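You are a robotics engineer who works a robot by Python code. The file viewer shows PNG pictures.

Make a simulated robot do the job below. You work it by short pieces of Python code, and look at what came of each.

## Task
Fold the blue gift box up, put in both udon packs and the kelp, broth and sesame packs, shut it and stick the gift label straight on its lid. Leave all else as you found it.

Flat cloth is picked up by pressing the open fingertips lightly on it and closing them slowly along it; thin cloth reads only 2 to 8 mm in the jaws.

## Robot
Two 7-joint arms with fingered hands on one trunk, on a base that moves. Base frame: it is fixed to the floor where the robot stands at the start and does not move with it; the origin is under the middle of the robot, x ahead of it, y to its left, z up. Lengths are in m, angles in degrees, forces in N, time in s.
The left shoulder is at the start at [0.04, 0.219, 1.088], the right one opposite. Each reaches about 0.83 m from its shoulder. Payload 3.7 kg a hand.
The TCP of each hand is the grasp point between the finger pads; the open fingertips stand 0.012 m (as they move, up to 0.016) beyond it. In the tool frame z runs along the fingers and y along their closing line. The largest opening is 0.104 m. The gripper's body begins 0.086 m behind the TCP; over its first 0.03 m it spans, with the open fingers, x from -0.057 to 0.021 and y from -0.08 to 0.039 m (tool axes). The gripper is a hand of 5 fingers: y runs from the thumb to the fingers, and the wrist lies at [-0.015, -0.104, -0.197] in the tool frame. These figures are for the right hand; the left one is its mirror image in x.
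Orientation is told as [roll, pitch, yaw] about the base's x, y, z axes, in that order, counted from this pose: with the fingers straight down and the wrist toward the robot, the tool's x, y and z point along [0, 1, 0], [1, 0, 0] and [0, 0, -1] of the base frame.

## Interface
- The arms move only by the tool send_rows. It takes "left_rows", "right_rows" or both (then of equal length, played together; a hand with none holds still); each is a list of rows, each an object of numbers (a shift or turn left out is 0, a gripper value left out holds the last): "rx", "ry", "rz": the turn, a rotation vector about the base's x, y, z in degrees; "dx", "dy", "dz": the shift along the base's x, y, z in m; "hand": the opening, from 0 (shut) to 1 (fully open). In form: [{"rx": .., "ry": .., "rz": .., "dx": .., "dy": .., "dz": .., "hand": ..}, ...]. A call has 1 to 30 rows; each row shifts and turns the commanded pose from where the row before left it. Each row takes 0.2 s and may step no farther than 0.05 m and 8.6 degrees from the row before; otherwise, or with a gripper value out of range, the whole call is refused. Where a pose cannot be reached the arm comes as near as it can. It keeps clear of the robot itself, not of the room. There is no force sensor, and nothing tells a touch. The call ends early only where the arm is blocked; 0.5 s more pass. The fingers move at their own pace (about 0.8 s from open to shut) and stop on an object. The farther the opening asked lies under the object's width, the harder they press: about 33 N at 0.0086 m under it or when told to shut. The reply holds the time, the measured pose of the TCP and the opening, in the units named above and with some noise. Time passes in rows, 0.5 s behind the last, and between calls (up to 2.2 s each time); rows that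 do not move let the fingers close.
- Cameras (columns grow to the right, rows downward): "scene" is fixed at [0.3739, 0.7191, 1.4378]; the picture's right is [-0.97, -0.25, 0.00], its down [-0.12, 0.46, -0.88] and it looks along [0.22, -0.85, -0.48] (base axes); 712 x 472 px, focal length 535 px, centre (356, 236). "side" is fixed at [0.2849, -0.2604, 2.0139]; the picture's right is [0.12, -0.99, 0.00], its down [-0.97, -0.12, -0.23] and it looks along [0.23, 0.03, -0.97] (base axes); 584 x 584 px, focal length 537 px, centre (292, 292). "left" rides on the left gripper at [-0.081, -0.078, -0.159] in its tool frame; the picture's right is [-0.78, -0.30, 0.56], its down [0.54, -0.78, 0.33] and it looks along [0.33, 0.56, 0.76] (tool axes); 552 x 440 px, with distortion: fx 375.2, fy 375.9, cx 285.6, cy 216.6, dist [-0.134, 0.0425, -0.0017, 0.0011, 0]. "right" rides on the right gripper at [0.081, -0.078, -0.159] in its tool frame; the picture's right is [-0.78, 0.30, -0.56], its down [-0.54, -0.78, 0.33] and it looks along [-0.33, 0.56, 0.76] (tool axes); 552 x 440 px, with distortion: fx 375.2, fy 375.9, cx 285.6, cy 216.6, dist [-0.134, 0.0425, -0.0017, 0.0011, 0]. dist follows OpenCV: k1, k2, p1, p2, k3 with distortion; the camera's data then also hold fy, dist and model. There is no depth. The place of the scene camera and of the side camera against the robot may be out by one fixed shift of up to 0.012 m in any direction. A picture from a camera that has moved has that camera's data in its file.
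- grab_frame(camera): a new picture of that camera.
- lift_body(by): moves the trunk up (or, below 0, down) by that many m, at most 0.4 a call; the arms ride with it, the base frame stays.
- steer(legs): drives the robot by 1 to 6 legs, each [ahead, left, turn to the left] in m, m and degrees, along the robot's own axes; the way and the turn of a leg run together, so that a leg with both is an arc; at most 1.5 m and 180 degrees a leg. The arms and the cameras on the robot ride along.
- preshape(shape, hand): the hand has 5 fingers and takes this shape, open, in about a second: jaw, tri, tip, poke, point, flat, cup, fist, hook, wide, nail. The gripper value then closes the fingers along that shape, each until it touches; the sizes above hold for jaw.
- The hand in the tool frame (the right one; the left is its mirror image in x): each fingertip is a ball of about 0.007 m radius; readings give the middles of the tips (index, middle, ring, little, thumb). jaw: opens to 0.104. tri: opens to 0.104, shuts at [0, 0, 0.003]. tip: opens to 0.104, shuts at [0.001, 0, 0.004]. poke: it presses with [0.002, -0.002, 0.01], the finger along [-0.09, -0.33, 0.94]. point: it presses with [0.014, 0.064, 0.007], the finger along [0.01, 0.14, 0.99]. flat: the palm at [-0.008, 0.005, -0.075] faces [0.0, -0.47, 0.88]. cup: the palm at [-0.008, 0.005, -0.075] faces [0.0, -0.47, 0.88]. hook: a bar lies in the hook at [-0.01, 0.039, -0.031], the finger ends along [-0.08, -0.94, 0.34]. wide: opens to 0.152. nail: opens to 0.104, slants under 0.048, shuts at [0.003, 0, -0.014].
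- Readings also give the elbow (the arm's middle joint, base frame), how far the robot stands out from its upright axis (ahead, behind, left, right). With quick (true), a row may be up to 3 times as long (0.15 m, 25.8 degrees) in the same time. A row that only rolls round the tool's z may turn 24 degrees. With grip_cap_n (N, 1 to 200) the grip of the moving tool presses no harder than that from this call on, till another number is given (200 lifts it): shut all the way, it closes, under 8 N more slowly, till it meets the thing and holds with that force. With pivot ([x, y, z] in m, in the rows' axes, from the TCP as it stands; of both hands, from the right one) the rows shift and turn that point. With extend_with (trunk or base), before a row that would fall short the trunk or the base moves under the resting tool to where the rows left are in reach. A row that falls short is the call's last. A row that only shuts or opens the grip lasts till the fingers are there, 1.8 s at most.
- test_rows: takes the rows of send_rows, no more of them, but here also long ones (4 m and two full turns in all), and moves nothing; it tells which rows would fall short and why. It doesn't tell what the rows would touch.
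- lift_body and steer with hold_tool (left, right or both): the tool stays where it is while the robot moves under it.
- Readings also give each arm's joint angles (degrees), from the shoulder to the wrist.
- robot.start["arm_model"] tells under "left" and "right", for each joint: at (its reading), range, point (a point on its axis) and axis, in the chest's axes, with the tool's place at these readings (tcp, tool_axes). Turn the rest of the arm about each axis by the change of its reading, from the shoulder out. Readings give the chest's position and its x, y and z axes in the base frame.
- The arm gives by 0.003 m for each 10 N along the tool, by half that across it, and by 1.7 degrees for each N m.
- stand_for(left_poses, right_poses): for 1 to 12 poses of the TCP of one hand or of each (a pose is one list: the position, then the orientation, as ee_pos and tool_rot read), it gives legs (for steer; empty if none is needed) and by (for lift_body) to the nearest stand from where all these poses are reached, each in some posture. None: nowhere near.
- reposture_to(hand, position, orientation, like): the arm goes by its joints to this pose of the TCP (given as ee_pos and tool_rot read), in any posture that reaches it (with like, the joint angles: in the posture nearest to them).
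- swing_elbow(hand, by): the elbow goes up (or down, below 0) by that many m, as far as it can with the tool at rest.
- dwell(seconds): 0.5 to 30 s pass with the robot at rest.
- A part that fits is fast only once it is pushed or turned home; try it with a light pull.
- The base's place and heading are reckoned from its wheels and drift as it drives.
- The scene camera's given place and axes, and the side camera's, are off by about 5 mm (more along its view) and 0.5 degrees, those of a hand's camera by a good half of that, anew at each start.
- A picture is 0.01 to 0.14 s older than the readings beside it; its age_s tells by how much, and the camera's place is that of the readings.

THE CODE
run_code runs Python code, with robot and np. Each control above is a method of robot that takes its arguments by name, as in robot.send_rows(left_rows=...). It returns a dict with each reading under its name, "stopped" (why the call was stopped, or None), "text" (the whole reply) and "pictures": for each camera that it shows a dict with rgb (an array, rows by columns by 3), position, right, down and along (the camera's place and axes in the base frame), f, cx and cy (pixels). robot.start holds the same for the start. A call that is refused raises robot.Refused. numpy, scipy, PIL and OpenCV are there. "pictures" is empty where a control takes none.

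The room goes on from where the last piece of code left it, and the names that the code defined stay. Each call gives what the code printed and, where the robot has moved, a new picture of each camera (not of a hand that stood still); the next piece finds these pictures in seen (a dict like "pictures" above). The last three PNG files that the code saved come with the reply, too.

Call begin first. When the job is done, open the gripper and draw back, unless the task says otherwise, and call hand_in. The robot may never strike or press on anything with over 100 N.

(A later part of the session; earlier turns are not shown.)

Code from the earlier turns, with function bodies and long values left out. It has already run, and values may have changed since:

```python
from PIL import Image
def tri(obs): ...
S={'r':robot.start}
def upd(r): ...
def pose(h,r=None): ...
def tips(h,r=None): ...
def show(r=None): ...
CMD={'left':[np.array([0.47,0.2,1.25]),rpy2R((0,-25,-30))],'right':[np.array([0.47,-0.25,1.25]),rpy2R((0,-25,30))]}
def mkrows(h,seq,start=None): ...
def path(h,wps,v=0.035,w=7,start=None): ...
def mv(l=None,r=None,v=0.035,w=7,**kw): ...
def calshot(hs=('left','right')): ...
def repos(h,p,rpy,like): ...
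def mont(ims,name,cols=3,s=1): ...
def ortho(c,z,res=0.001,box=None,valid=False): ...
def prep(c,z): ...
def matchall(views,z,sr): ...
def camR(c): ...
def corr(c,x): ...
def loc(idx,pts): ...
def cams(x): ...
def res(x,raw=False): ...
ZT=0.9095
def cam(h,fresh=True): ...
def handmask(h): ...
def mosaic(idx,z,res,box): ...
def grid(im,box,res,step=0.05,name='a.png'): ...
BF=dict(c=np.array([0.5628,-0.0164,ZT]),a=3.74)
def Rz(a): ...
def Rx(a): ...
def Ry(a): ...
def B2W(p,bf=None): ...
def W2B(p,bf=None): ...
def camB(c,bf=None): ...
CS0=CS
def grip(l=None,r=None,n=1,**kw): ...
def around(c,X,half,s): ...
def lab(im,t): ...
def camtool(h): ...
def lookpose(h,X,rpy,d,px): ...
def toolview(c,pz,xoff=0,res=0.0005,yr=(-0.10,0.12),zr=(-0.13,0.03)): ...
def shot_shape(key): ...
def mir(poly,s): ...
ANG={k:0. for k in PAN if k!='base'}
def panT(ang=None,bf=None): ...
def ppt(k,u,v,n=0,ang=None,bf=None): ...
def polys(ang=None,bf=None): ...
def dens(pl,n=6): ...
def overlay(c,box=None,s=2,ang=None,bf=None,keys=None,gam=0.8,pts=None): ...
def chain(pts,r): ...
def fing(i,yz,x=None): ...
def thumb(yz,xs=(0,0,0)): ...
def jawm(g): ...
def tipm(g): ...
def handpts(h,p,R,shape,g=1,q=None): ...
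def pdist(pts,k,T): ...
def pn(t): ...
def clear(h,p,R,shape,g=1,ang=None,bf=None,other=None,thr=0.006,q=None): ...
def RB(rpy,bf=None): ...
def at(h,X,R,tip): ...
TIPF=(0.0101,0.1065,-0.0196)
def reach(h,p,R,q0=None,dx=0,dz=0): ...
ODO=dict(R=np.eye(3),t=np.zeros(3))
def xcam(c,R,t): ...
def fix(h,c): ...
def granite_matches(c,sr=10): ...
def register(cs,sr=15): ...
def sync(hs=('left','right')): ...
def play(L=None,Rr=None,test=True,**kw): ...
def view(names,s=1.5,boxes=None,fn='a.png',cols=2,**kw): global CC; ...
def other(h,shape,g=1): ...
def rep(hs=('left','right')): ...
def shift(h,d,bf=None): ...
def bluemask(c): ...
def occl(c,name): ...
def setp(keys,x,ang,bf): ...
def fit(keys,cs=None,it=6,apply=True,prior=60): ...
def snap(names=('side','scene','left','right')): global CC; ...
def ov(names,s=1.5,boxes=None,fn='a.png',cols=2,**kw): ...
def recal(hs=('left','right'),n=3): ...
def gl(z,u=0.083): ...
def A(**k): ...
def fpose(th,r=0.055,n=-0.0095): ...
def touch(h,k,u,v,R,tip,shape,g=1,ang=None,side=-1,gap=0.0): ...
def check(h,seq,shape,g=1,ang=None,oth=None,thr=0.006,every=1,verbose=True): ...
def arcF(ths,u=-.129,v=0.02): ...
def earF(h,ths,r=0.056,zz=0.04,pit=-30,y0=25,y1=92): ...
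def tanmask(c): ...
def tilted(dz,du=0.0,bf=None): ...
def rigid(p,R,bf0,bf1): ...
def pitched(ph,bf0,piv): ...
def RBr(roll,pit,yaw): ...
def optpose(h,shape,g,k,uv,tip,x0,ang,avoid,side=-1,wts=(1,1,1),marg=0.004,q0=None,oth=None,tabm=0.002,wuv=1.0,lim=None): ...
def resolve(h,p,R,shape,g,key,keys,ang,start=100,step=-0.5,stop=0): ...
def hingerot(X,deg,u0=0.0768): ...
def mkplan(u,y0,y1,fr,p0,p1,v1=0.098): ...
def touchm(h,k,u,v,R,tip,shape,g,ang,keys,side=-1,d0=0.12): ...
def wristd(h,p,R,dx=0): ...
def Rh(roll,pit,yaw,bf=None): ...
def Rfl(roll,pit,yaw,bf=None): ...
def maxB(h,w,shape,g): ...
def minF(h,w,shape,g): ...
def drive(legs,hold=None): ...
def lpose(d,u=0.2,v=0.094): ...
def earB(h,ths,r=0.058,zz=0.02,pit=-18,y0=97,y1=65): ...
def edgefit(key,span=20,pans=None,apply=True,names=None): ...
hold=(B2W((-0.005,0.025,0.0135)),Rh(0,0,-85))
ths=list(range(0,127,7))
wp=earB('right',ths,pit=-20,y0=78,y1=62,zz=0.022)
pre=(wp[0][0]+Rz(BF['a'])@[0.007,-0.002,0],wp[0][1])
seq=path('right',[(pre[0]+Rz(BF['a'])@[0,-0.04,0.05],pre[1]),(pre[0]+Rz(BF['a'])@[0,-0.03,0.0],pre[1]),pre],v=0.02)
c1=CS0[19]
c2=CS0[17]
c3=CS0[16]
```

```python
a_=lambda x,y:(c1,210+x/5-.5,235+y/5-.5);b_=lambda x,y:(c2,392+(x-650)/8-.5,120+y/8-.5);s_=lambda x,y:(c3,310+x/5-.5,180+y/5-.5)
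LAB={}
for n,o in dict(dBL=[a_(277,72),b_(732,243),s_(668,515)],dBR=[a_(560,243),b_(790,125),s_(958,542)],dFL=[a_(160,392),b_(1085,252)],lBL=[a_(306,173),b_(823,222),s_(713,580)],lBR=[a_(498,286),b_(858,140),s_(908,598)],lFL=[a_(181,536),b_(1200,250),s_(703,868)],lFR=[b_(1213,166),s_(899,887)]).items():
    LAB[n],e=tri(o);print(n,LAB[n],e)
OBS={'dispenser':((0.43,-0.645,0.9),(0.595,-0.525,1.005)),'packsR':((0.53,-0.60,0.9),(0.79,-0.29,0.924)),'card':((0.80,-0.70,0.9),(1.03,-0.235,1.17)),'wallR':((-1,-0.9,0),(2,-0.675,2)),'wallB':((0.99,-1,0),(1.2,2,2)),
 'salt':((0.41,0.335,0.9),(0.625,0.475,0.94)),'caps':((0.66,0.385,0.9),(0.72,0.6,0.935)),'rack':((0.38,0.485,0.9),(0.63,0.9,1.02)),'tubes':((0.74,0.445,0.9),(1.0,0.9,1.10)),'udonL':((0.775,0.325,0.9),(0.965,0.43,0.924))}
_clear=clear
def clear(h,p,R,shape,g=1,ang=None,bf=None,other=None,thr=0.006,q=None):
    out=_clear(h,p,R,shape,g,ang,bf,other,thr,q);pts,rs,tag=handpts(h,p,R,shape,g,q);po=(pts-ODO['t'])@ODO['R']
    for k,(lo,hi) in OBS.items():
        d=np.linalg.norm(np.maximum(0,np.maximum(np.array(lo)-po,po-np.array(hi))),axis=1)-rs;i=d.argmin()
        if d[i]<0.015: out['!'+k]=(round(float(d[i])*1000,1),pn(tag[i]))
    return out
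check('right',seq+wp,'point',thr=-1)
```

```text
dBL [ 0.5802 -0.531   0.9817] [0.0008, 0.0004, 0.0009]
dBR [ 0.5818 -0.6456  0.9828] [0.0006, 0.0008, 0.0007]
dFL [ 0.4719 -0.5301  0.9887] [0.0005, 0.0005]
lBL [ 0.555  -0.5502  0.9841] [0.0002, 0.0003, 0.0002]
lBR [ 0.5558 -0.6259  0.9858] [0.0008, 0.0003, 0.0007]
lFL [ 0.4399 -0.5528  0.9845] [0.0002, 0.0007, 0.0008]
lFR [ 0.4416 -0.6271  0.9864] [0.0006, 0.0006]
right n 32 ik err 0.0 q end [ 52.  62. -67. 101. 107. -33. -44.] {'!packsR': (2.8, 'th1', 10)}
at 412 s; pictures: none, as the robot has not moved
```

```python
OBS['dispenser']=((0.43,-0.65,0.9),(0.59,-0.525,0.992))
seq=path('right',[(pre[0]+Rz(BF['a'])@[0,-0.035,0.05],pre[1]),(pre[0]+Rz(BF['a'])@[0,-0.025,0.012],pre[1]),(pre[0]+[0,0,0.003],pre[1])],v=0.02);check('right',seq,'point',thr=0.005)
play(Rr=seq);play(Rr=path('right',wp[:9],v=0.01));rep();ANG['eBr']=54;snap();fit(['x','y','a','B'])
if ANG['B']<93:
    play(Rr=path('right',wp[9:],v=0.01));rep();upd(robot.dwell(seconds=1))
    play(Rr=path('right',wp[11:18][::-1],v=0.015));mv(r=shift('right',(-0.005,-0.035,0.01)),v=0.015)
    ANG['eBr']=85;snap();fit(['x','y','a','B']);edgefit('F')
ov(['left','right'],s=1.2,keys=['eBr','F'])
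```

```text
right n 12 ik err 0.0 q end [ 61.  45. -61.  50. 127. -72. -86.] {'!packsR': (11.7, 'm1', 11)}
   left err [ 1.3 -0.8  9.7] tipz [11.5 12.2 15.  31.2 10.6] w 0.0881
   right err [-1.   0.5  1.3] tipz [29.8 60.3 64.7 67.9 44.3] w 0.0958
fit {'x': 0.2, 'y': -0.6, 'a': 0.1, 'B': 87.7} med px 0.49 | box in counter frame [-84.5  -8.1   0. ] -6.99
   left err [ 1.6 -1.   9.4] tipz [11.2 11.9 14.7 31.1 10.5] w 0.0865
   right err [-0.1  0.8  0.5] tipz [29.1 60.6 65.1 68.3 44.6] w 0.0
fit {'x': 0.2, 'y': 0.2, 'a': -0.0, 'B': 81.5} med px 0.54 | box in counter frame [-84.4  -7.9   0. ] -6.99
F edge fit 89.0 {'side': (90.5, 0.05999999865889549), 'scene': (69.0, 0.029999999329447746), 'left': (89.0, 0.5699999928474426), 'right': (69.0, 0.0)}
at 426 s; pictures: scene, right, side, a.png
```

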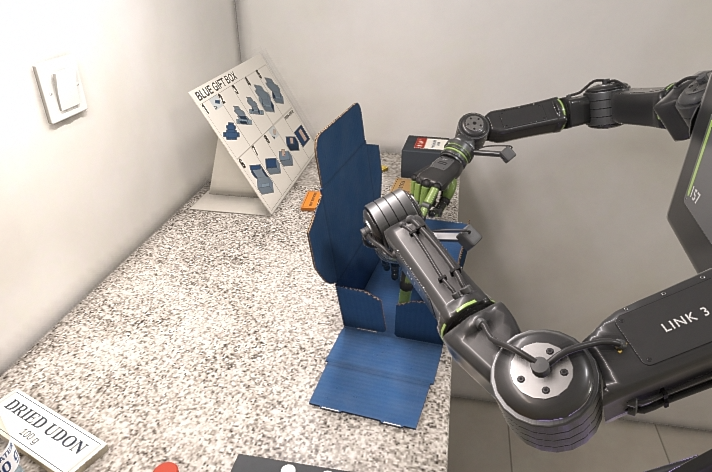

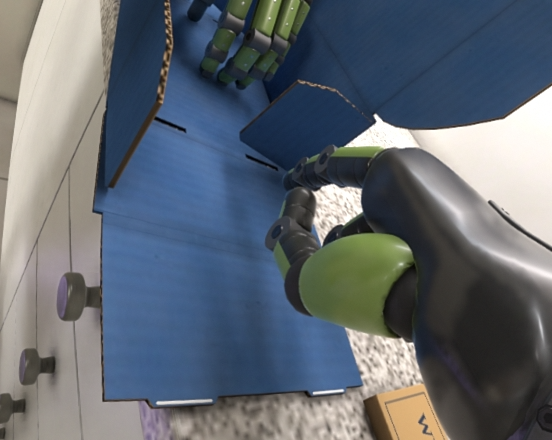

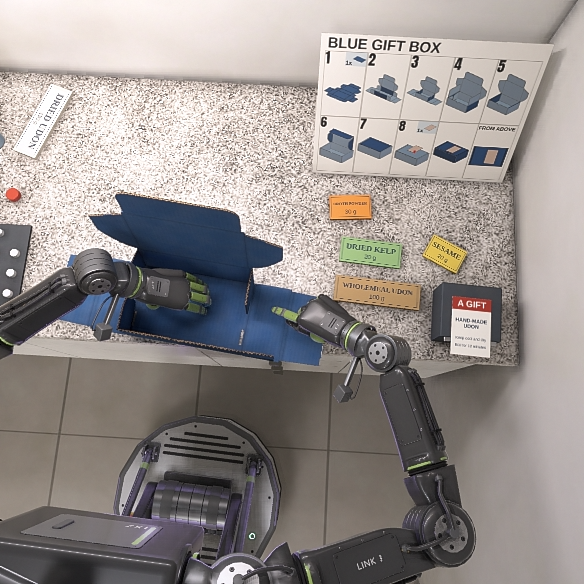

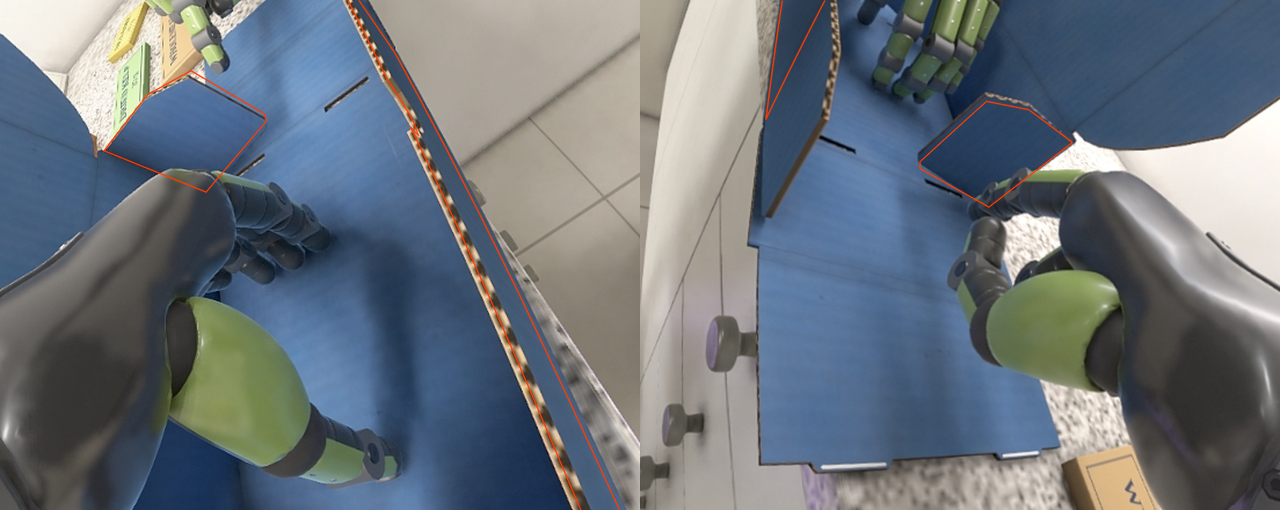

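```python
ANG['eBr']=88
ths=list(range(0,127,7));wp=earF('right',ths,pit=-20,y0=55,y1=82,zz=0.022,r=0.058)
check('right',wp,'point',ang=[A(eFr=t) for t in ths],thr=0.01)
pre=(wp[0][0]+Rz(BF['a'])@[-0.012,0.0,0],wp[0][1])
seq=path('right',[shift('right',(0,-0.055,0.01)),(pre[0]+Rz(BF['a'])@[0,-0.04,0.012],RB((0,-20,62))),pre],v=0.02);w=check('right',seq,'point',thr=0.01)
if min([v[0] for v in w.values()]+[9])>2:
  play(Rr=seq);play(Rr=path('right',wp[:9],v=0.01));rep();ANG['eFr']=54;snap();edgefit('F');edgefit('eFr',span=50,apply=False)
  if ANG['F']<95:
    play(Rr=path('right',wp[9:],v=0.01));rep();upd(robot.dwell(seconds=1))
    play(Rr=path('right',wp[11:18][::-1],v=0.015));mv(r=shift('right',(0.0,-0.035,0.01)),v=0.015)
    ANG['eFr']=88;snap();fit(['x','y','a','B']);edgefit('F')
  ov(['left','right'],s=1.2,keys=['eBr','eFr'])
```

```text
right n 19 ik err 0.0 q end [ 54.  60. -69.  94. 126. -49. -71.] {'eFr': (-0.0, 'i1', 0), 'eBr': (9.7, 'm0', 18)}
right n 13 ik err 0.0 q end [ 31.  92. -65. 125. 137. -12. -74.] {}
   left err [ 2.1 -0.7  8.8] tipz [10.6 10.2 14.1 30.5 10.8] w 0.0857
   right err [-1.2  0.1 -0.4] tipz [23.2 54.3 58.6 61.7 38.6] w 0.0957
F edge fit 91.5 {'side': (93.0, 0.05999999865889549), 'scene': (71.0, 0.05000000074505806), 'left': (91.5, 0.5899999737739563), 'right': (94.5, 0.029999999329447746)}
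eFr edge fit 18.0 {'side': (55.5, 0.0), 'scene': (18.0, 0.07000000029802322), 'left': (13.5, 0.0), 'right': (67.0, 0.009999999776482582)}
   left err [ 1.9 -0.7  9. ] tipz [10.7 10.4 14.3 30.6 11.1] w 0.0865
   right err [ 0.2  0.2 -1.4] tipz [22.4 53.6 58.  61.2 37.6] w 0.0957
fit {'x': -0.0, 'y': 0.0, 'a': 0.0, 'B': 81.5} med px 0.54 | box in counter frame [-84.4  -7.8   0. ] -6.98
F edge fit 90.5 {'side': (92.0, 0.07000000029802322), 'scene': (91.0, 0.05999999865889549), 'left': (90.5, 0.5899999737739563), 'right': (90.5, 0.05000000074505806)}
at 438 s; pictures: scene, right, left, side, a.png
```

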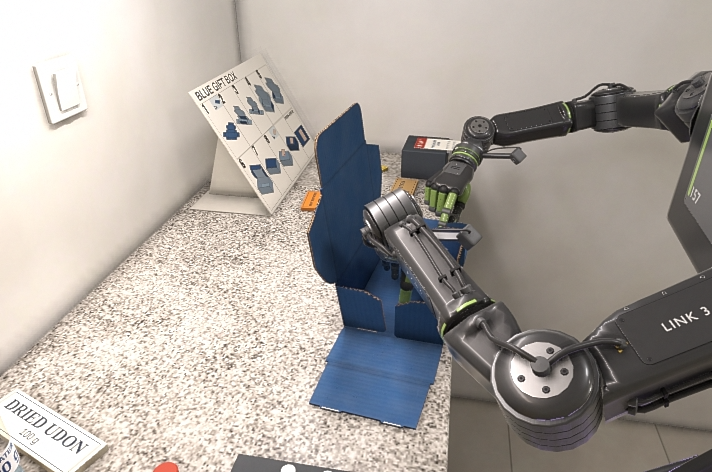

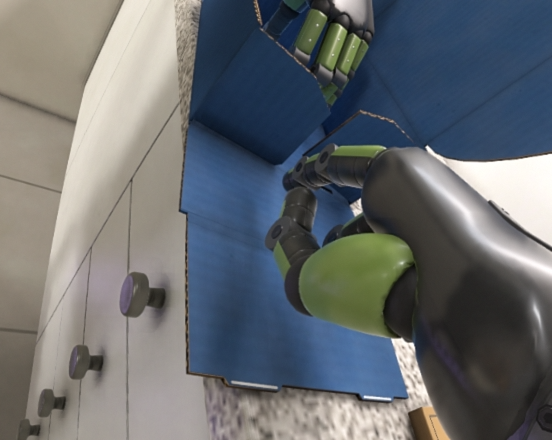

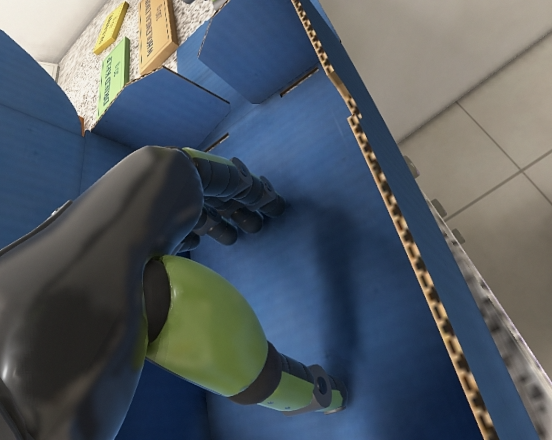

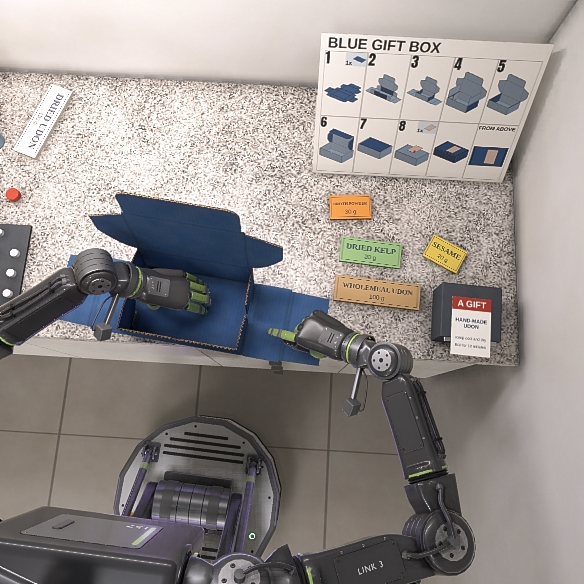

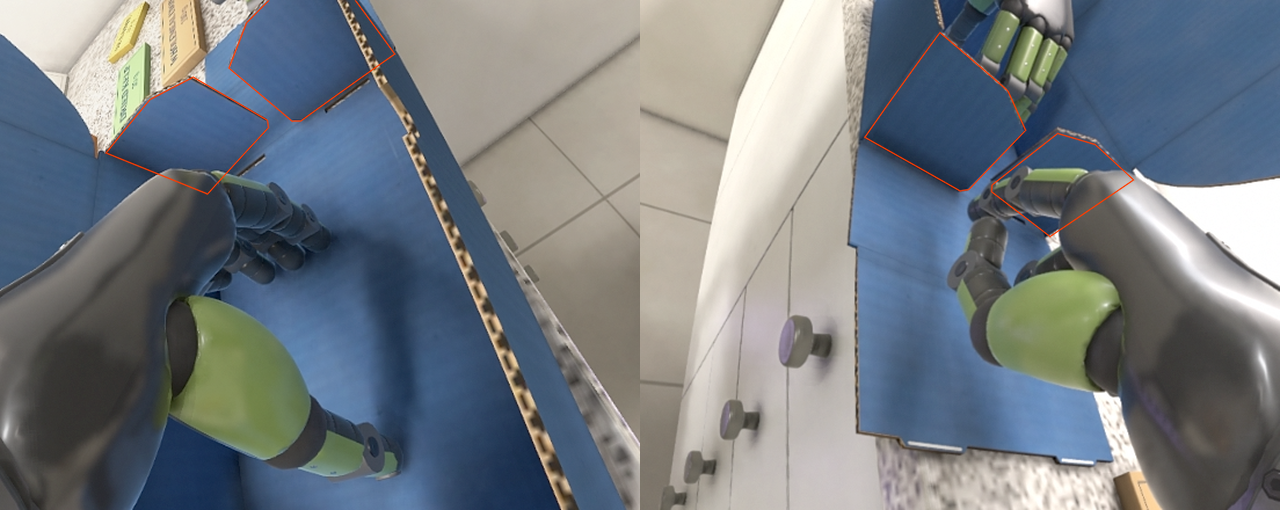

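```python
mv(r=[shift('right',(0,-0.03,0.06)),(B2W((-0.13,-0.27,0.06)),RB((0,-20,55)))],v=0.025)
upd(robot.preshape(shape='jaw',hand='right'));upd(robot.preshape(shape='flat',hand='right'));print(S['r']['right_fingertips'])
mv(l=shift('left',(0,0,0.018)),v=0.006)
hold=(B2W((-0.01,0.03,0.0135)),Rh(0,0,-85))
mv(l=(hold[0]+[0,0,0.008],hold[1],0.6),v=0.01);mv(l=(hold[0]+[0,0,-0.010],None),v=0.005);rep()
snap();fit(['x','y','a','B'])
def sidelift(h,ths):
    s=1 if h=='left' else -1;k='S'+h[0];out=[]
    for t in ths:
        R=Rfl(0,np.interp(t,[0,40,90],[-26,-24,-15]),-s*np.interp(t,[0,20,60],[35,40,75]))
        out.append(touchm(h,k,np.interp(t,[0,22,50],[-0.066,-0.064,-0.01]),s*0.186,R,TIPF,'flat',1,A(**{k:t}),[k,'R'+h[0],'I'+h[0]],d0=0.04))
    return out
ths=[0,5,10,15,20,25,30,36,42,50,58,66,74,82,88];o=sidelift('right',ths);wp=[x[0] for x in o]
print([(round(x[1]*1000),)+x[2:] for x in o])
check('right',wp,'flat',ang=[A(Sr=t) for t in ths],thr=0.008)
pre=(wp[0][0]+[0,0,-0.008],wp[0][1]);pre2=(pre[0]+Rz(BF['a'])@[-0.035,-0.005,0],pre[1])
seq=path('right',[(pre2[0]+[0,0,0.06],RB((0,-24,48))),pre2,pre],v=0.015);check('right',seq,'flat',thr=0.01)
print(robot.test_rows(right_rows=mkrows('right',seq))['text'])
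```

```text
[[0.0098, 0.0956, -0.0228], [-0.0111, 0.1021, -0.0149], [-0.032, 0.0959, -0.0221], [-0.054, 0.0734, -0.0341], [0.0478, 0.0516, -0.044]]
   left err [ 2.   0.4 10. ] tipz [10.1 10.6 13.8 26.6 11.4] w 0.0603
   right err [-1.   1.  -0.5] tipz [115.3 114.5 116.4 119.  122.3] w 0.0
fit {'x': 0.8, 'y': -0.1, 'a': 0.2, 'B': 81.6} med px 0.56 | box in counter frame [-83.6  -8.    0. ] -6.8
[(15, 'Sr', 'm1'), (15, 'Sr', 'm1'), (14, 'Sr', 'm1'), (13, 'Sr', 'm1'), (12, 'Sr', 'm1'), (10, 'Sr', 'i2'), (11, 'Sr', 'i2'), (10, 'Sr', 'i2'), (9, 'Sr', 'i2'), (9, 'Sr', 'm2'), (9, 'Sr', 'm2'), (9, 'Sr', 'm2'), (9, 'Sr', 'm2'), (9, 'Sr', 'm2'), (9, 'Sr', 'm2')]
right n 15 ik err 0.0 q end [ 69.  74. -87. 101. -48.  44. 108.] {'Sr': (0.0, 'm1', 0), 'Rr': (0.1, 'm1', 5), 'Ir': (0.5, 'm1', 5), 'table': (-0.1, 'r2', 2), 'eFr': (3.5, 'm2', 14)}
right n 14 ik err 0.0142 q end [  79.   79. -144.  123.  107.   35.  -44.] {'Sr': (7.6, 'm1', 13), 'Rr': (9.2, 'm1', 13), 'Ir': (9.5, 'r1', 13), 'table': (1.7, 'r2', 13)}
right hand would fall short: row 8, 9, 10, 11, 13 (row 8: joint 3, 5 at its end (1 is at the shoulder); short by 0.016 m and 3.0 degrees; another posture of the arm reaches the last pose; with extend_with the robot looks for a place from which the rows are in reach)
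right fingertips at the last pose, as now bent (base frame): [[0.383, -0.196, 0.886], [0.405, -0.209, 0.887], [0.409, -0.233, 0.887], [0.399, -0.265, 0.888], [0.329, -0.196, 0.889]]
at 445 s; pictures: scene, right, left, side
```

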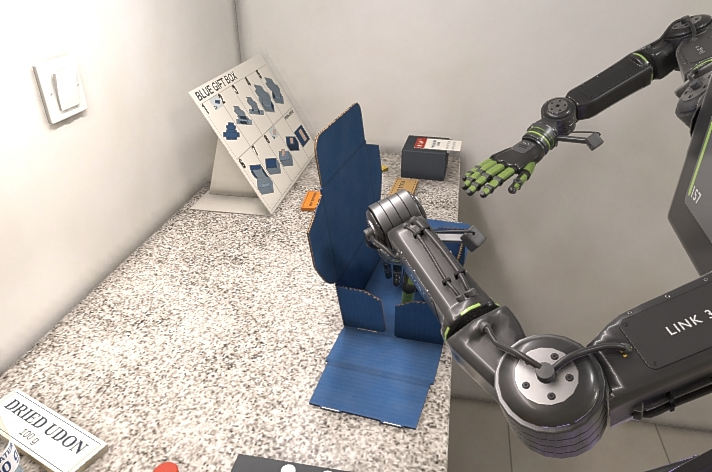

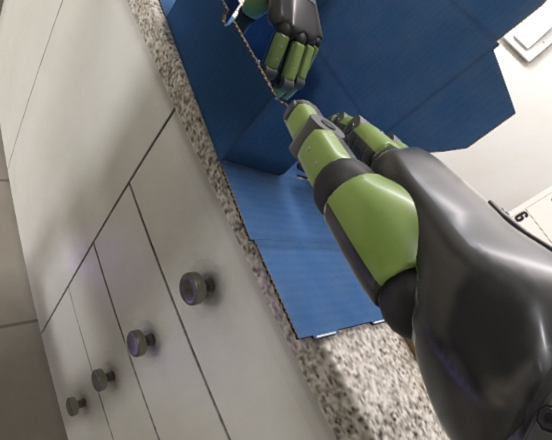

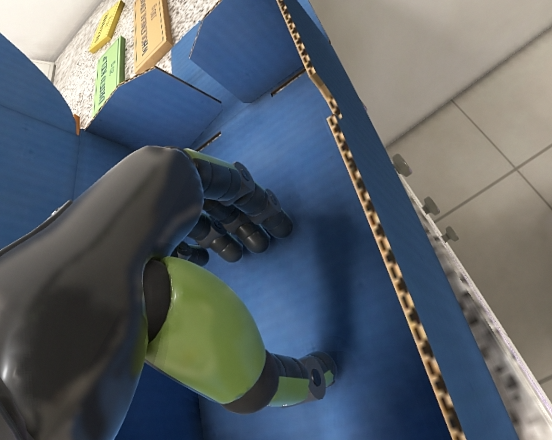

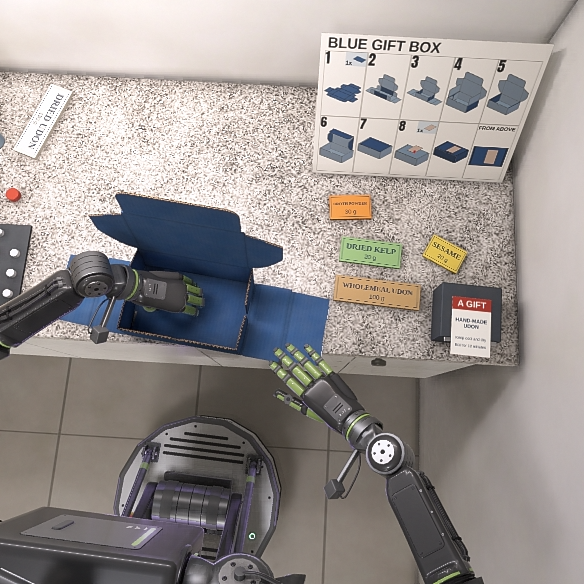

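```python
mv(l=shift('left',(0,0,0.025)),v=0.008)
mv(r=shift('right',(0.04,-0.02,0.05)))
drive([[-0.07,0,0]],'both');show()
r=upd(robot.swing_elbow(hand='right',by=-0.15));show()
```

```text
base [-0.0787, 0.0025, 0.1] None
n 63 res mm 0.3 x [-0.0067 -0.002   0.0086]
shift at box mm [-7.2  0.3  0. ]
left [0.4728, 0.0037, 0.9374] [0.0, 0.2, -87.5] 0.0638 jaw q [67.2, 15.5, -61.0, 65.2, 87.2, -73.9, -48.1] elb [0.2523, 0.2876, 1.0992]
right [0.3743, -0.3113, 1.0194] [0.2, -20.0, 52.0] 0.0 flat q [36.9, 84.8, -40.9, 106.9, 125.4, -42.4, -50.9] elb [0.0012, -0.5319, 1.1852]
t 451.4 stopped None base [-0.0787, 0.0025, 0.1] chest [-0.0763, -0.0008, 1.2102]
left [0.4731, 0.004, 0.9375] [0.0, 0.2, -87.4] 0.0638 jaw q [67.2, 15.5, -61.1, 65.2, 87.2, -73.8, -48.1] elb [0.2499, 0.2891, 1.0992]
right [0.3748, -0.3107, 1.0199] [0.2, -20.1, 52.0] 0.0 flat q [12.7, 53.4, 9.6, 106.9, 94.3, -74.8, -37.4] elb [0.0233, -0.4763, 1.0327]
t 453.2 stopped None base [-0.0787, 0.0025, 0.1] chest [-0.0753, -0.0016, 1.209]
at 453 s; pictures: scene, right, left, side
```

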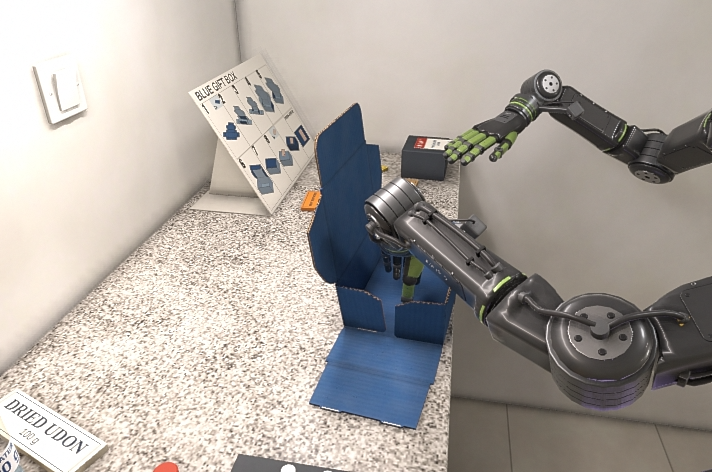

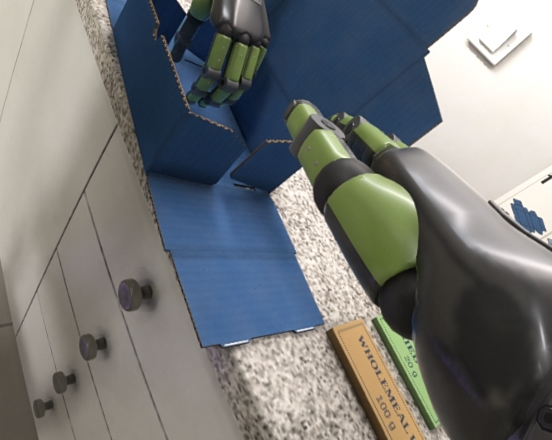

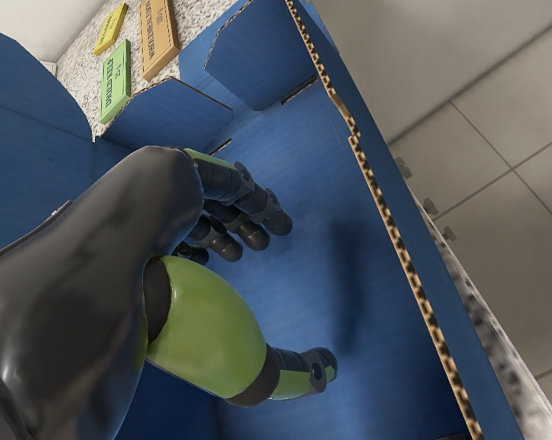

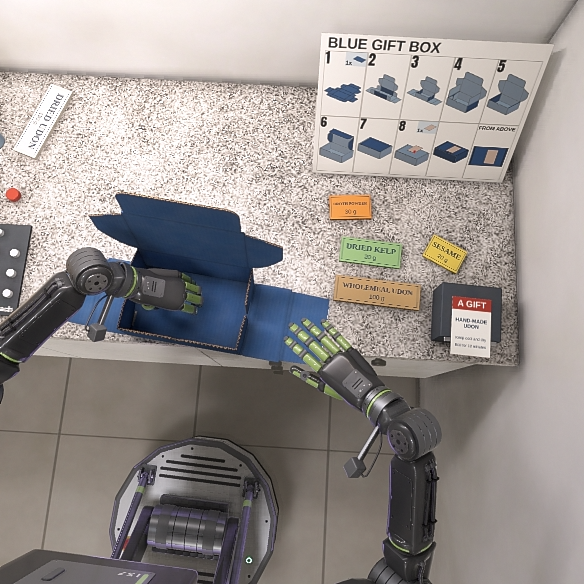

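```python
snap();fit(['x','y','a','B']);fit(['x','y','a'],cs={k:CC[k] for k in('left','right')},apply=False)
hold=(B2W((-0.01,0.03,0.0135)),Rh(0,0,-85))
mv(l=(hold[0]+[0,0,0.008],hold[1],0.6),v=0.01);mv(l=(hold[0]+[0,0,-0.010],None),v=0.005);rep()
o=sidelift('right',ths);wp=[x[0] for x in o]
wp=[(p+Rz(BF['a'])@[-0.002*(i<5),0,0],R) for i,(p,R) in enumerate(wp)]
check('right',wp,'flat',ang=[A(Sr=t) for t in ths],thr=0.008)
pre=(wp[0][0]+[0,0,-0.008],wp[0][1]);pre2=(pre[0]+Rz(BF['a'])@[-0.035,-0.005,0],pre[1])
seq=path('right',[(pre2[0]+[0,0,0.06],RB((0,-24,45))),pre2,pre],v=0.015);check('right',seq,'flat',thr=0.01)
play(Rr=seq);rep();print(W2B(tips('right')))
```

```text
fit {'x': 0.9, 'y': 0.3, 'a': 0.1, 'B': 81.8} med px 0.63 | box in counter frame [-82.7  -7.8   0. ] -6.68
fit {'x': 2.3, 'y': 1.1, 'a': -0.5} med px 0.42 | box in counter frame [-80.3  -6.9   0. ] -7.21
   left err [-0.4 -0.9 11.4] tipz [11.1 10.4 15.1 27.8 12. ] w 0.0629
   right err [-0.1 -1.   0.1] tipz [165.8 165.1 167.  169.6 172.8] w 0.0
right n 15 ik err 0.0 q end [ 31.  38. -10.  85.  88. -85. -60.] {'Sr': (0.0, 'i2', 6), 'Rr': (0.1, 'm1', 5), 'Ir': (0.5, 'm1', 5), 'table': (0.6, 'r2', 2), 'eFr': (3.5, 'm2', 14)}
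right n 19 ik err 0.0 q end [-20.  23.  12. 115.  67. -47. -47.] {'Sr': (8.3, 'm1', 18), 'table': (2.4, 'r2', 18)}
   left err [ 0.5  0.5 11.4] tipz [11.1 11.3 15.1 27.9 11.8] w 0.0629
   right err [-1.1  1.7 -0.3] tipz [-22.8 -22.3 -21.2 -21.1 -20.7] w 0.0
[[-0.0919 -0.172  -0.0228]
 [-0.0698 -0.1851 -0.0223]
 [-0.0639 -0.208  -0.0212]
 [-0.0713 -0.2401 -0.0211]
 [-0.1462 -0.1752 -0.0207]]
at 459 s; pictures: scene, right, left, side
```

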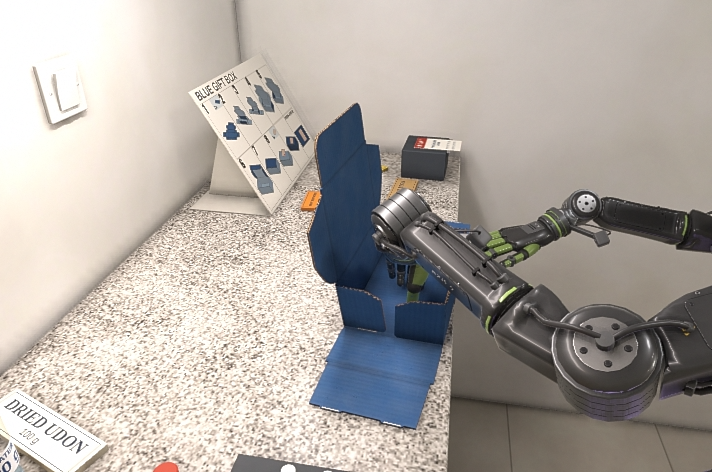

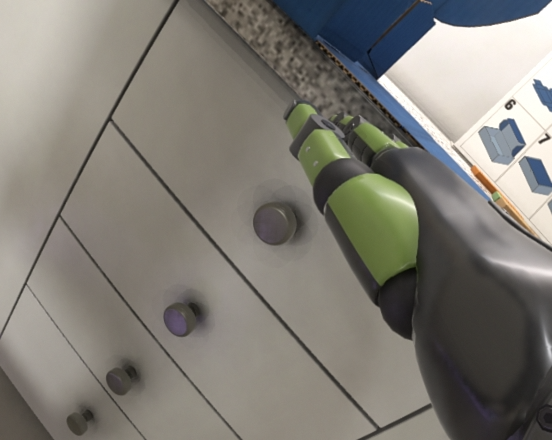

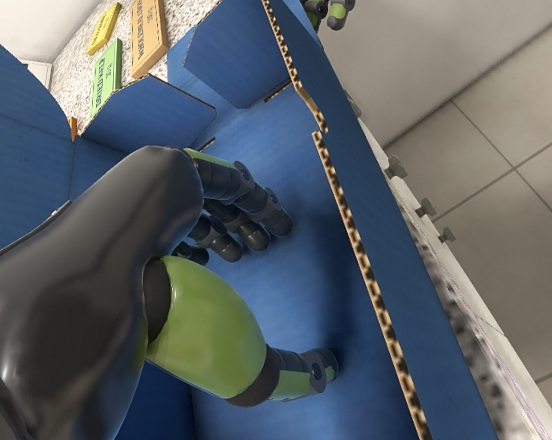

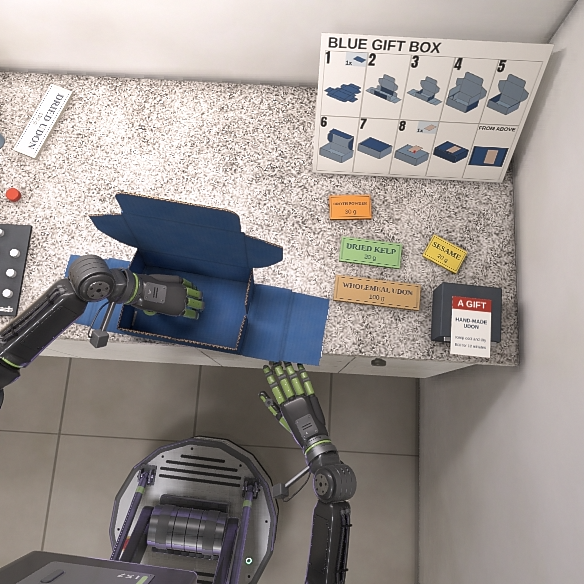

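```python
play(Rr=path('right',wp[:7],v=0.005));rep();ANG['Sr']=28;snap();fit(['x','y','a','Sr','Ir'])
```

```text
left err [ 0.9 -0.4 12.2] tipz [11.9 12.2 16.  28.8 12.5] w 0.0617
   right err [-1.2 -0.5 -0.9] tipz [23.3 23.3 24.7 25.5 26.7] w 0.0
fit {'x': 4.8, 'y': -1.9, 'a': 2.4, 'Sr': 16.1, 'Ir': 24.4} med px 0.55 | box in counter frame [-78. -10.   0.] -4.28
at 463 s; pictures: scene, right, side
```

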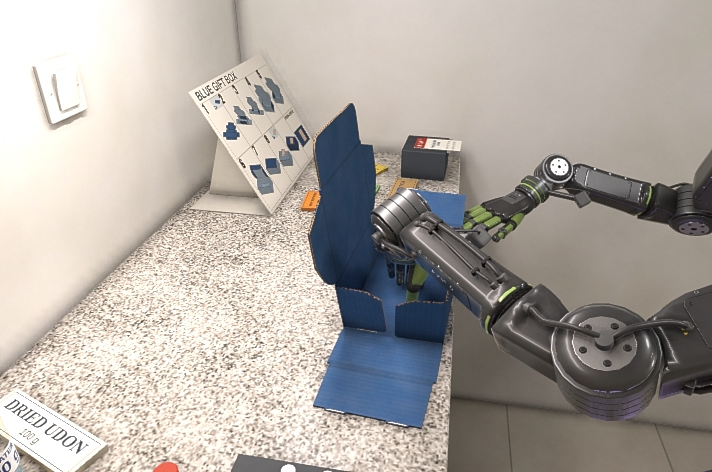

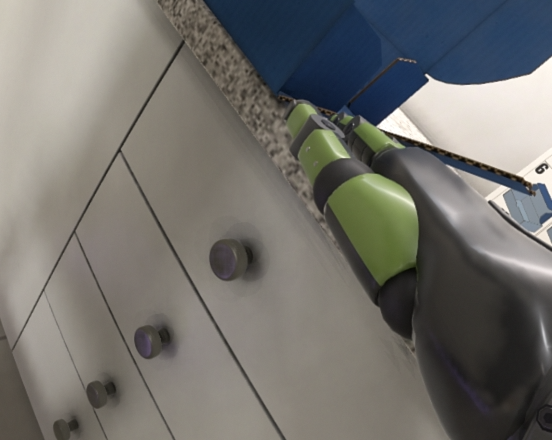

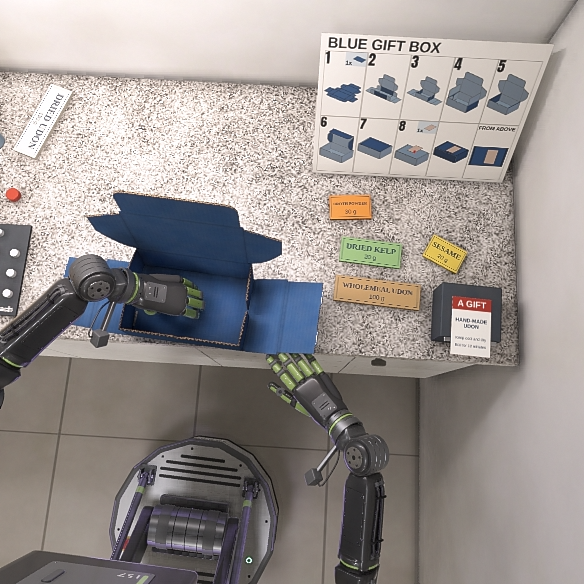

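```python
print(W2B(tips('right')));print(clear('right',*pose('right'),'flat',thr=0.01))
mont([overlay(CC['side'],(230,270,350,410),s=4,pts=tips('right')),overlay(CC['right'],(260,40,552,240),s=2.5,pts=tips('right'),keys=['Sr','Rr','Ir'],gam=0.6)],'a.png',cols=2)
```

```text
[[-0.0862 -0.1718  0.0233]
 [-0.0598 -0.1806  0.0233]
 [-0.0519 -0.2019  0.0247]
 [-0.0531 -0.2349  0.0255]
 [-0.1388 -0.1853  0.0267]]
{'Sr': (-3.7, 'm2'), 'Rr': (-6.9, 'r2'), 'Ir': (-6.7, 'r2')}
at 463 s; pictures: a.png
```

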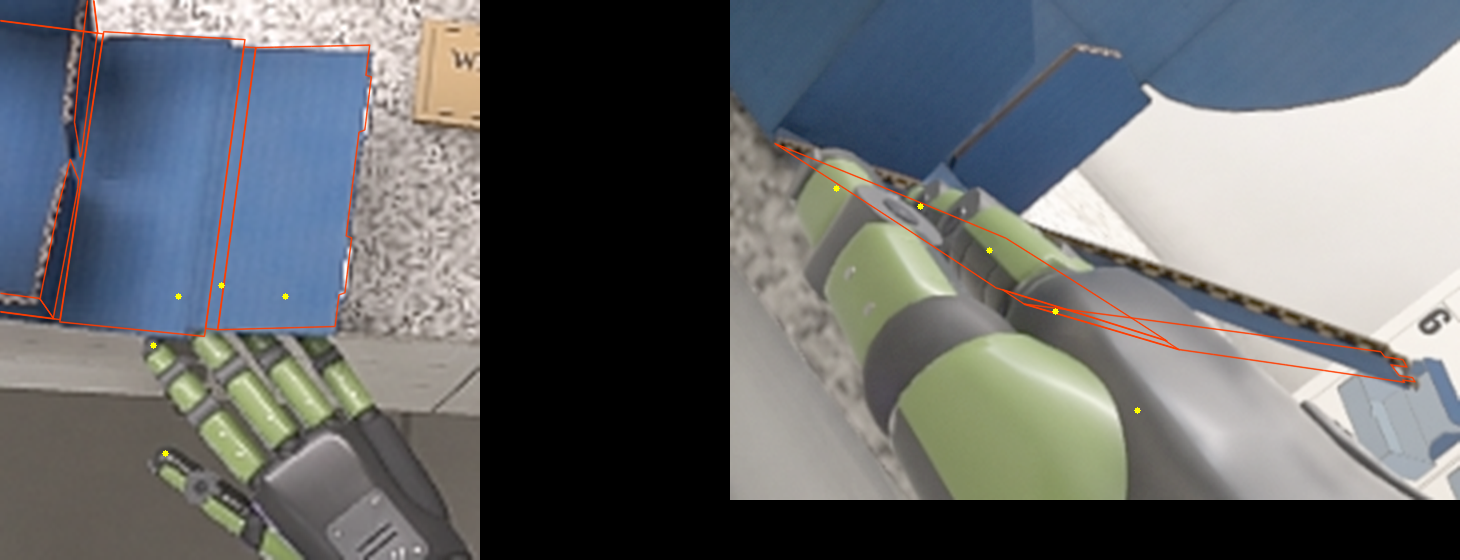

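```python
ANG.update(Sr=29,Ir=0);fit(['x','y','a','Sr'])
def sidelift2(h,prm):
    s=1 if h=='left' else -1;k='S'+h[0];out=[]
    for t,u,yaw,pit in prm:
        out.append(touchm(h,k,u,s*0.186,Rfl(0,pit,-s*yaw),TIPF,'flat',1,A(**{k:t}),[k,'R'+h[0],'I'+h[0]],d0=0.04))
    return out
prm=[(30,-0.06,52,-24),(32,-0.06,60,-24),(35,-0.058,68,-24),(39,-0.05,74,-23),(44,-0.035,78,-22),(50,-0.02,80,-20),(56,-0.008,82,-19),(62,0,84,-18),(68,0,85,-17),(74,0,85,-16),(80,0,85,-15),(85,0,85,-15),(89,0,85,-15)]
o=sidelift2('right',prm);wp=[x[0] for x in o];print([(round(x[1]*1000),)+x[2:] for x in o])
w=check('right',wp,'flat',ang=[A(Sr=t[0]) for t in prm],thr=0.008)
play(Rr=path('right',wp[:9],v=0.007));rep();ANG['Sr']=66;snap();fit(['x','y','a','Sr']);edgefit('Sr',pans=['Sr','Ir'],apply=False)
```

```text
fit {'x': -0.3, 'y': 1.1, 'a': -0.1, 'Sr': 27.6} med px 0.67 | box in counter frame [-78.3  -9.    0. ] -4.4
[(9, 'Sr', 'm2'), (9, 'Sr', 'm2'), (9, 'Sr', 'm2'), (9, 'Sr', 'm2'), (9, 'Sr', 'm2'), (9, 'Sr', 'm2'), (9, 'Sr', 'm2'), (9, 'Sr', 'm2'), (9, 'Sr', 'm2'), (9, 'Sr', 'm2'), (9, 'Sr', 'm2'), (9, 'Sr', 'm2'), (9, 'Sr', 'm2')]
right n 13 ik err 0.0 q end [ 47.  32. -16.  61.  87. -97. -78.] {'Sr': (0.0, 'm2', 0), 'Rr': (0.2, 'm1', 0), 'Ir': (0.7, 'm1', 0), 'eFr': (3.9, 'm2', 12), 'eBr': (7.9, 'm2', 12)}
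   left err [ 0.7 -0.5 11.9] tipz [11.8 11.5 15.9 28.7 12. ] w 0.0615
   right err [ 0.3 -0.3  0.4] tipz [60.6 59.9 61.7 65.6 69.9] w 0.0
fit {'x': 0.3, 'y': -0.9, 'a': 0.1, 'Sr': 69.0} med px 0.57 | box in counter frame [-78.1  -9.9   0. ] -4.35
Sr edge fit 67.5 {'side': (67.5, 0.07999999821186066), 'scene': (80.5, 0.019999999552965164), 'left': (49.0, 0.009999999776482582), 'right': (68.5, 0.019999999552965164)}
at 468 s; pictures: scene, right, side
```

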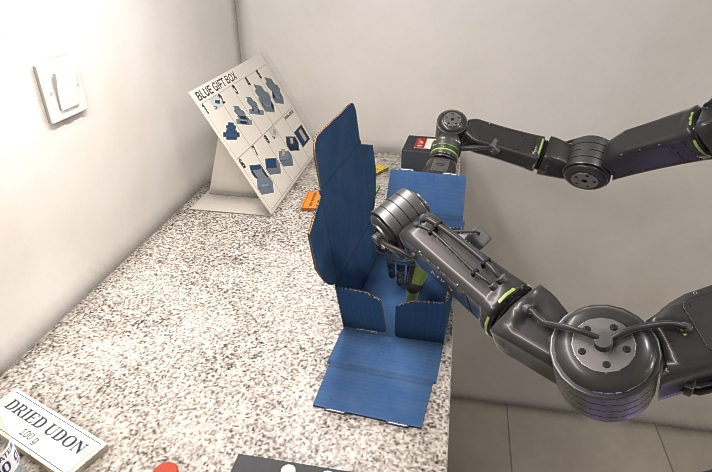

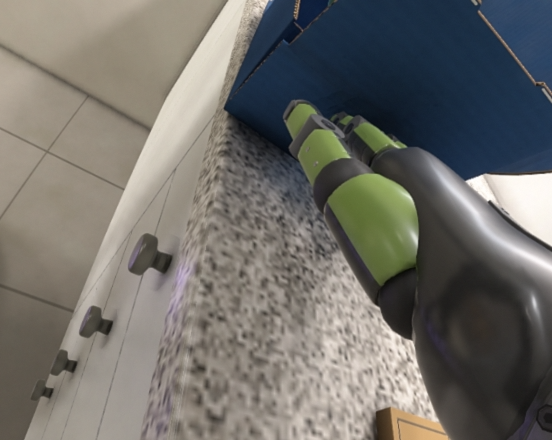

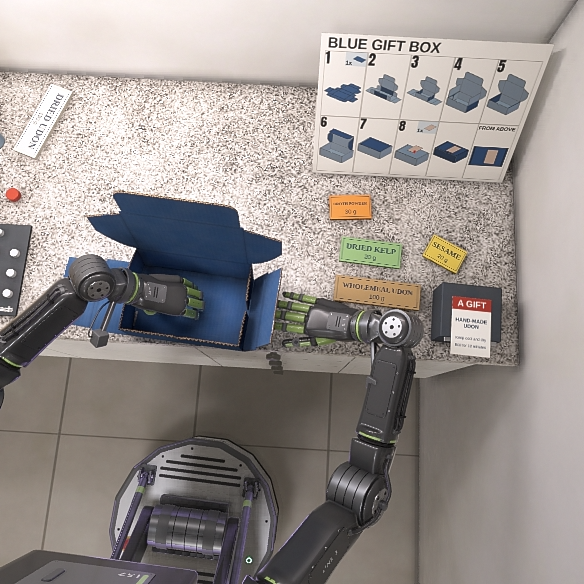

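```python
o=sidelift2('right',prm[9:]+[(91,0,85,-15)]);wp=[x[0] for x in o]
play(Rr=path('right',wp,v=0.006));rep();upd(robot.dwell(seconds=20))
ANG['Sr']=89;snap();fit(['x','y','a','B']);edgefit('Sr',pans=['Sr','Ir'],apply=False)
a=overlay(CC['left'],(100,0,400,220),s=2,keys=['Sr','Rr','Ir','eFr','eBr'])
mv(r=[shift('right',(0,-0.03,-0.005)),shift('right',(0,-0.075,-0.01))],v=0.01)
ANG['Sr']=62;snap();fit(['Sr']);edgefit('Sr',pans=['Sr','Ir'],apply=False)
Image.fromarray(a).save('a.png')
```

```text
left err [ 0.6 -0.9 12.2] tipz [11.8 11.4 15.8 28.5 12.6] w 0.0635
   right err [-0.1 -0.7  0.8] tipz [70.  66.7 71.1 75.8 80.5] w 0.0
fit {'x': 0.9, 'y': 0.5, 'a': 0.1, 'B': 82.1} med px 0.65 | box in counter frame [-77.2  -9.5   0. ] -4.24
Sr edge fit 90.5 {'side': (90.5, 0.03999999910593033), 'scene': (84.0, 0.03999999910593033), 'left': (69.0, 0.009999999776482582), 'right': (108.5, 0.0)}
fit {'Sr': 68.6} med px 0.63 | box in counter frame [-77.2  -9.5   0. ] -4.24
Sr edge fit 67.1 {'side': (67.1, 0.029999999329447746), 'scene': (80.1, 0.019999999552965164), 'left': (48.6, 0.009999999776482582), 'right': (70.1, 0.009999999776482582)}
at 492 s; pictures: scene, right, side, a.png
```

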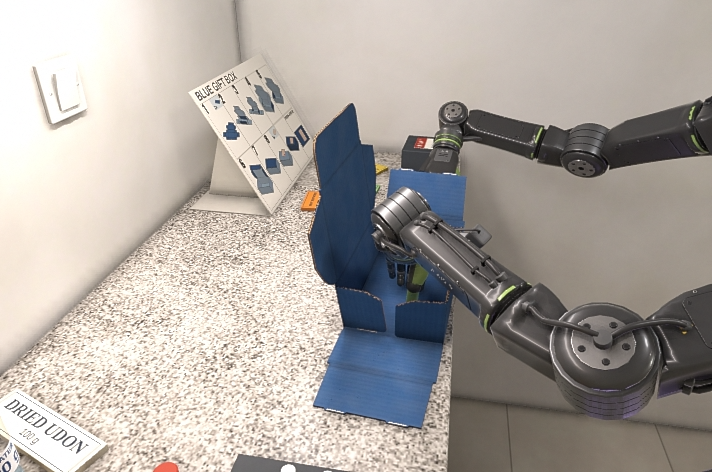

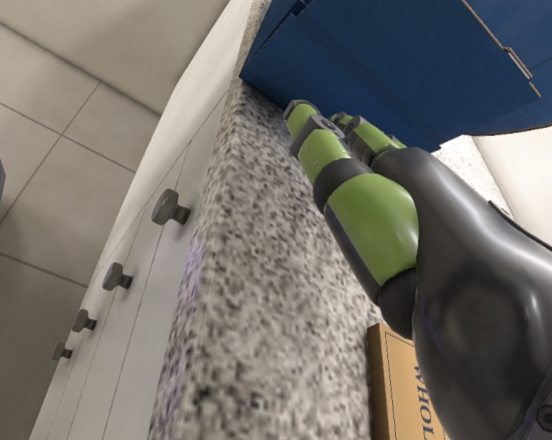

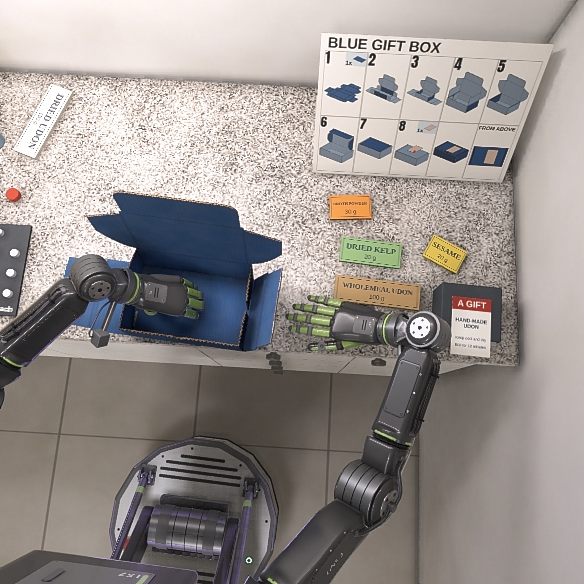

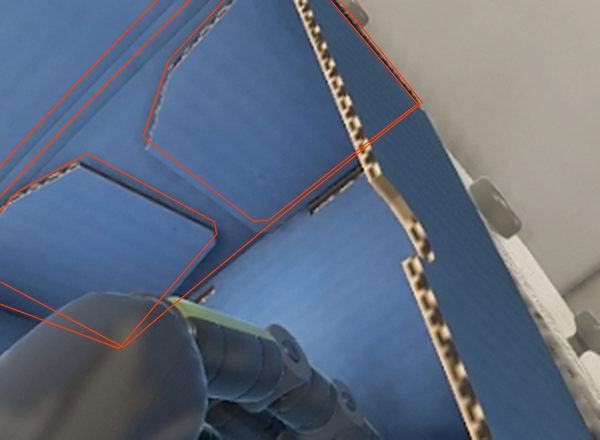

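```python
ANG.update(Sr=68,eFr=89,eBr=89)
mv(r=[shift('right',(0,0.0,0.06))],v=0.02);upd(robot.preshape(shape='jaw',hand='right'))
def rollplan(h,betas,u0=-0.012,yaw=90,under=0.002,rr=(0.056,0.052),S0=90):
    s=1 if h=='left' else -1;n=h[0];out=[]
    for b in betas:
        an=A(**{'S'+n:S0+min(b,0),'R'+n:max(b,0)/2,'I'+n:max(b,0)/2});r=np.interp(b,[90,180],rr)
        Pf=W2B(ppt('I'+n,u0,s*(0.206+r),-0.0087,an));Pf=np.array([0.1205-s*Pf[1],Pf[2]])
        zt=np.interp(b,[50,90,135,180],[0.056,0.046,0.04,0.032]);Pt=np.array([-0.0087,zt])
        d=Pf-Pt;psi=np.degrees(np.arctan2(d[1],d[0]));span=np.linalg.norm(d)
        if b<55:
            psi=52.;span=0.092;Pt=Pf-span*np.array([np.cos(np.radians(psi)),np.sin(np.radians(psi))])
        mid=(Pf+Pt)/2-0.0035*np.array([np.sin(np.radians(psi)),-np.cos(np.radians(psi))])
        g=float(np.clip((span-0.014-(under if b>=55 else 0))/0.104,0,1))
        out.append((B2W((u0,s*(0.1205-mid[0]),mid[1])),RB((0,-psi,-s*yaw)),g,an,psi))
    return out
betas=[-22,-15,-8,0,10,20,30,40,50,60,70,80,90,100,110,120,130,140,150,160,168,175,180]
RP=rollplan('right',betas)
hold=(B2W((-0.01,0.052,0.0135)),Rh(0,0,-80));HL=handpts('left',*hold,'jaw',.45,reach('left',*hold)[0])
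for b,(p,R,g,an,psi) in list(zip(betas,RP))[::2]:
    q,e,j=reach('right',p,R,S['r']['right_joint angles'])
    print(b,round(psi),round(g,2),round(e,4),q.round(),{k:v for k,v in clear('right',p,R,'jaw',g,ang=an,other=HL,q=q,thr=0.005).items() if k[0]!='e'},{k:v for k,v in clear('left',*hold,'jaw',.45,ang=an,thr=0.012).items() if k not in('base','table','eFl','eBl')})
```

```text
-22 52 0.75 0.0 [  55.   26.   -4.   32.  106. -110.  -91.] {'Ir': (-2.4, 'm1')} {}
-8 52 0.75 0.0 [  51.   24.   -3.   43.  108. -105.  -84.] {'Ir': (-0.2, 'm2')} {}
10 52 0.75 0.0 [  49.   22.   -4.   49.  108. -101.  -81.] {'Ir': (-0.3, 'm2')} {}
30 52 0.75 0.0 [ 47.  20.  -4.  52. 108. -99. -80.] {'Ir': (-0.4, 'm2')} {}
50 52 0.75 0.0 [ 46.  19.  -5.  53. 107. -97. -81.] {'Ir': (-0.4, 'm2')} {}
70 45 0.69 0.0 [ 46.  19.  -9.  57. 103. -95. -78.] {'Sr': (-0.8, 'th2'), 'Ir': (-0.8, 'm2')} {}
90 34 0.65 0.0 [ 47.  20. -14.  61.  96. -93. -74.] {'Sr': (-0.9, 'th2'), 'Ir': (-0.9, 'm2')} {}
110 23 0.57 0.0 [ 49.  21. -19.  65.  89. -93. -70.] {'Sr': (-1.1, 'th2'), 'Ir': (-1.0, 'm2')} {}
130 13 0.45 0.0 [ 52.  21. -24.  68.  82. -94. -66.] {'Sr': (-1.5, 'th2'), 'Ir': (-1.1, 'i2')} {}
150 3 0.32 0.0 [ 54.  21. -28.  69.  76. -96. -62.] {'Sr': (-2.4, 'th2'), 'Ir': (-1.7, 'm2')} {}
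168 -5 0.18 0.0 [ 57.  22. -34.  70.  73. -96. -60.] {'Sr': (-3.4, 'th2'), 'Rr': (1.7, 'th0'), 'Ir': (-2.2, 'i2')} {}
180 -9 0.08 0.0 [ 58.  22. -38.  70.  71. -97. -58.] {'Sr': (-4.1, 'th2'), 'Rr': (-1.3, 'th0'), 'Ir': (-2.6, 'i2')} {}
at 494 s; pictures: scene, right, side
```

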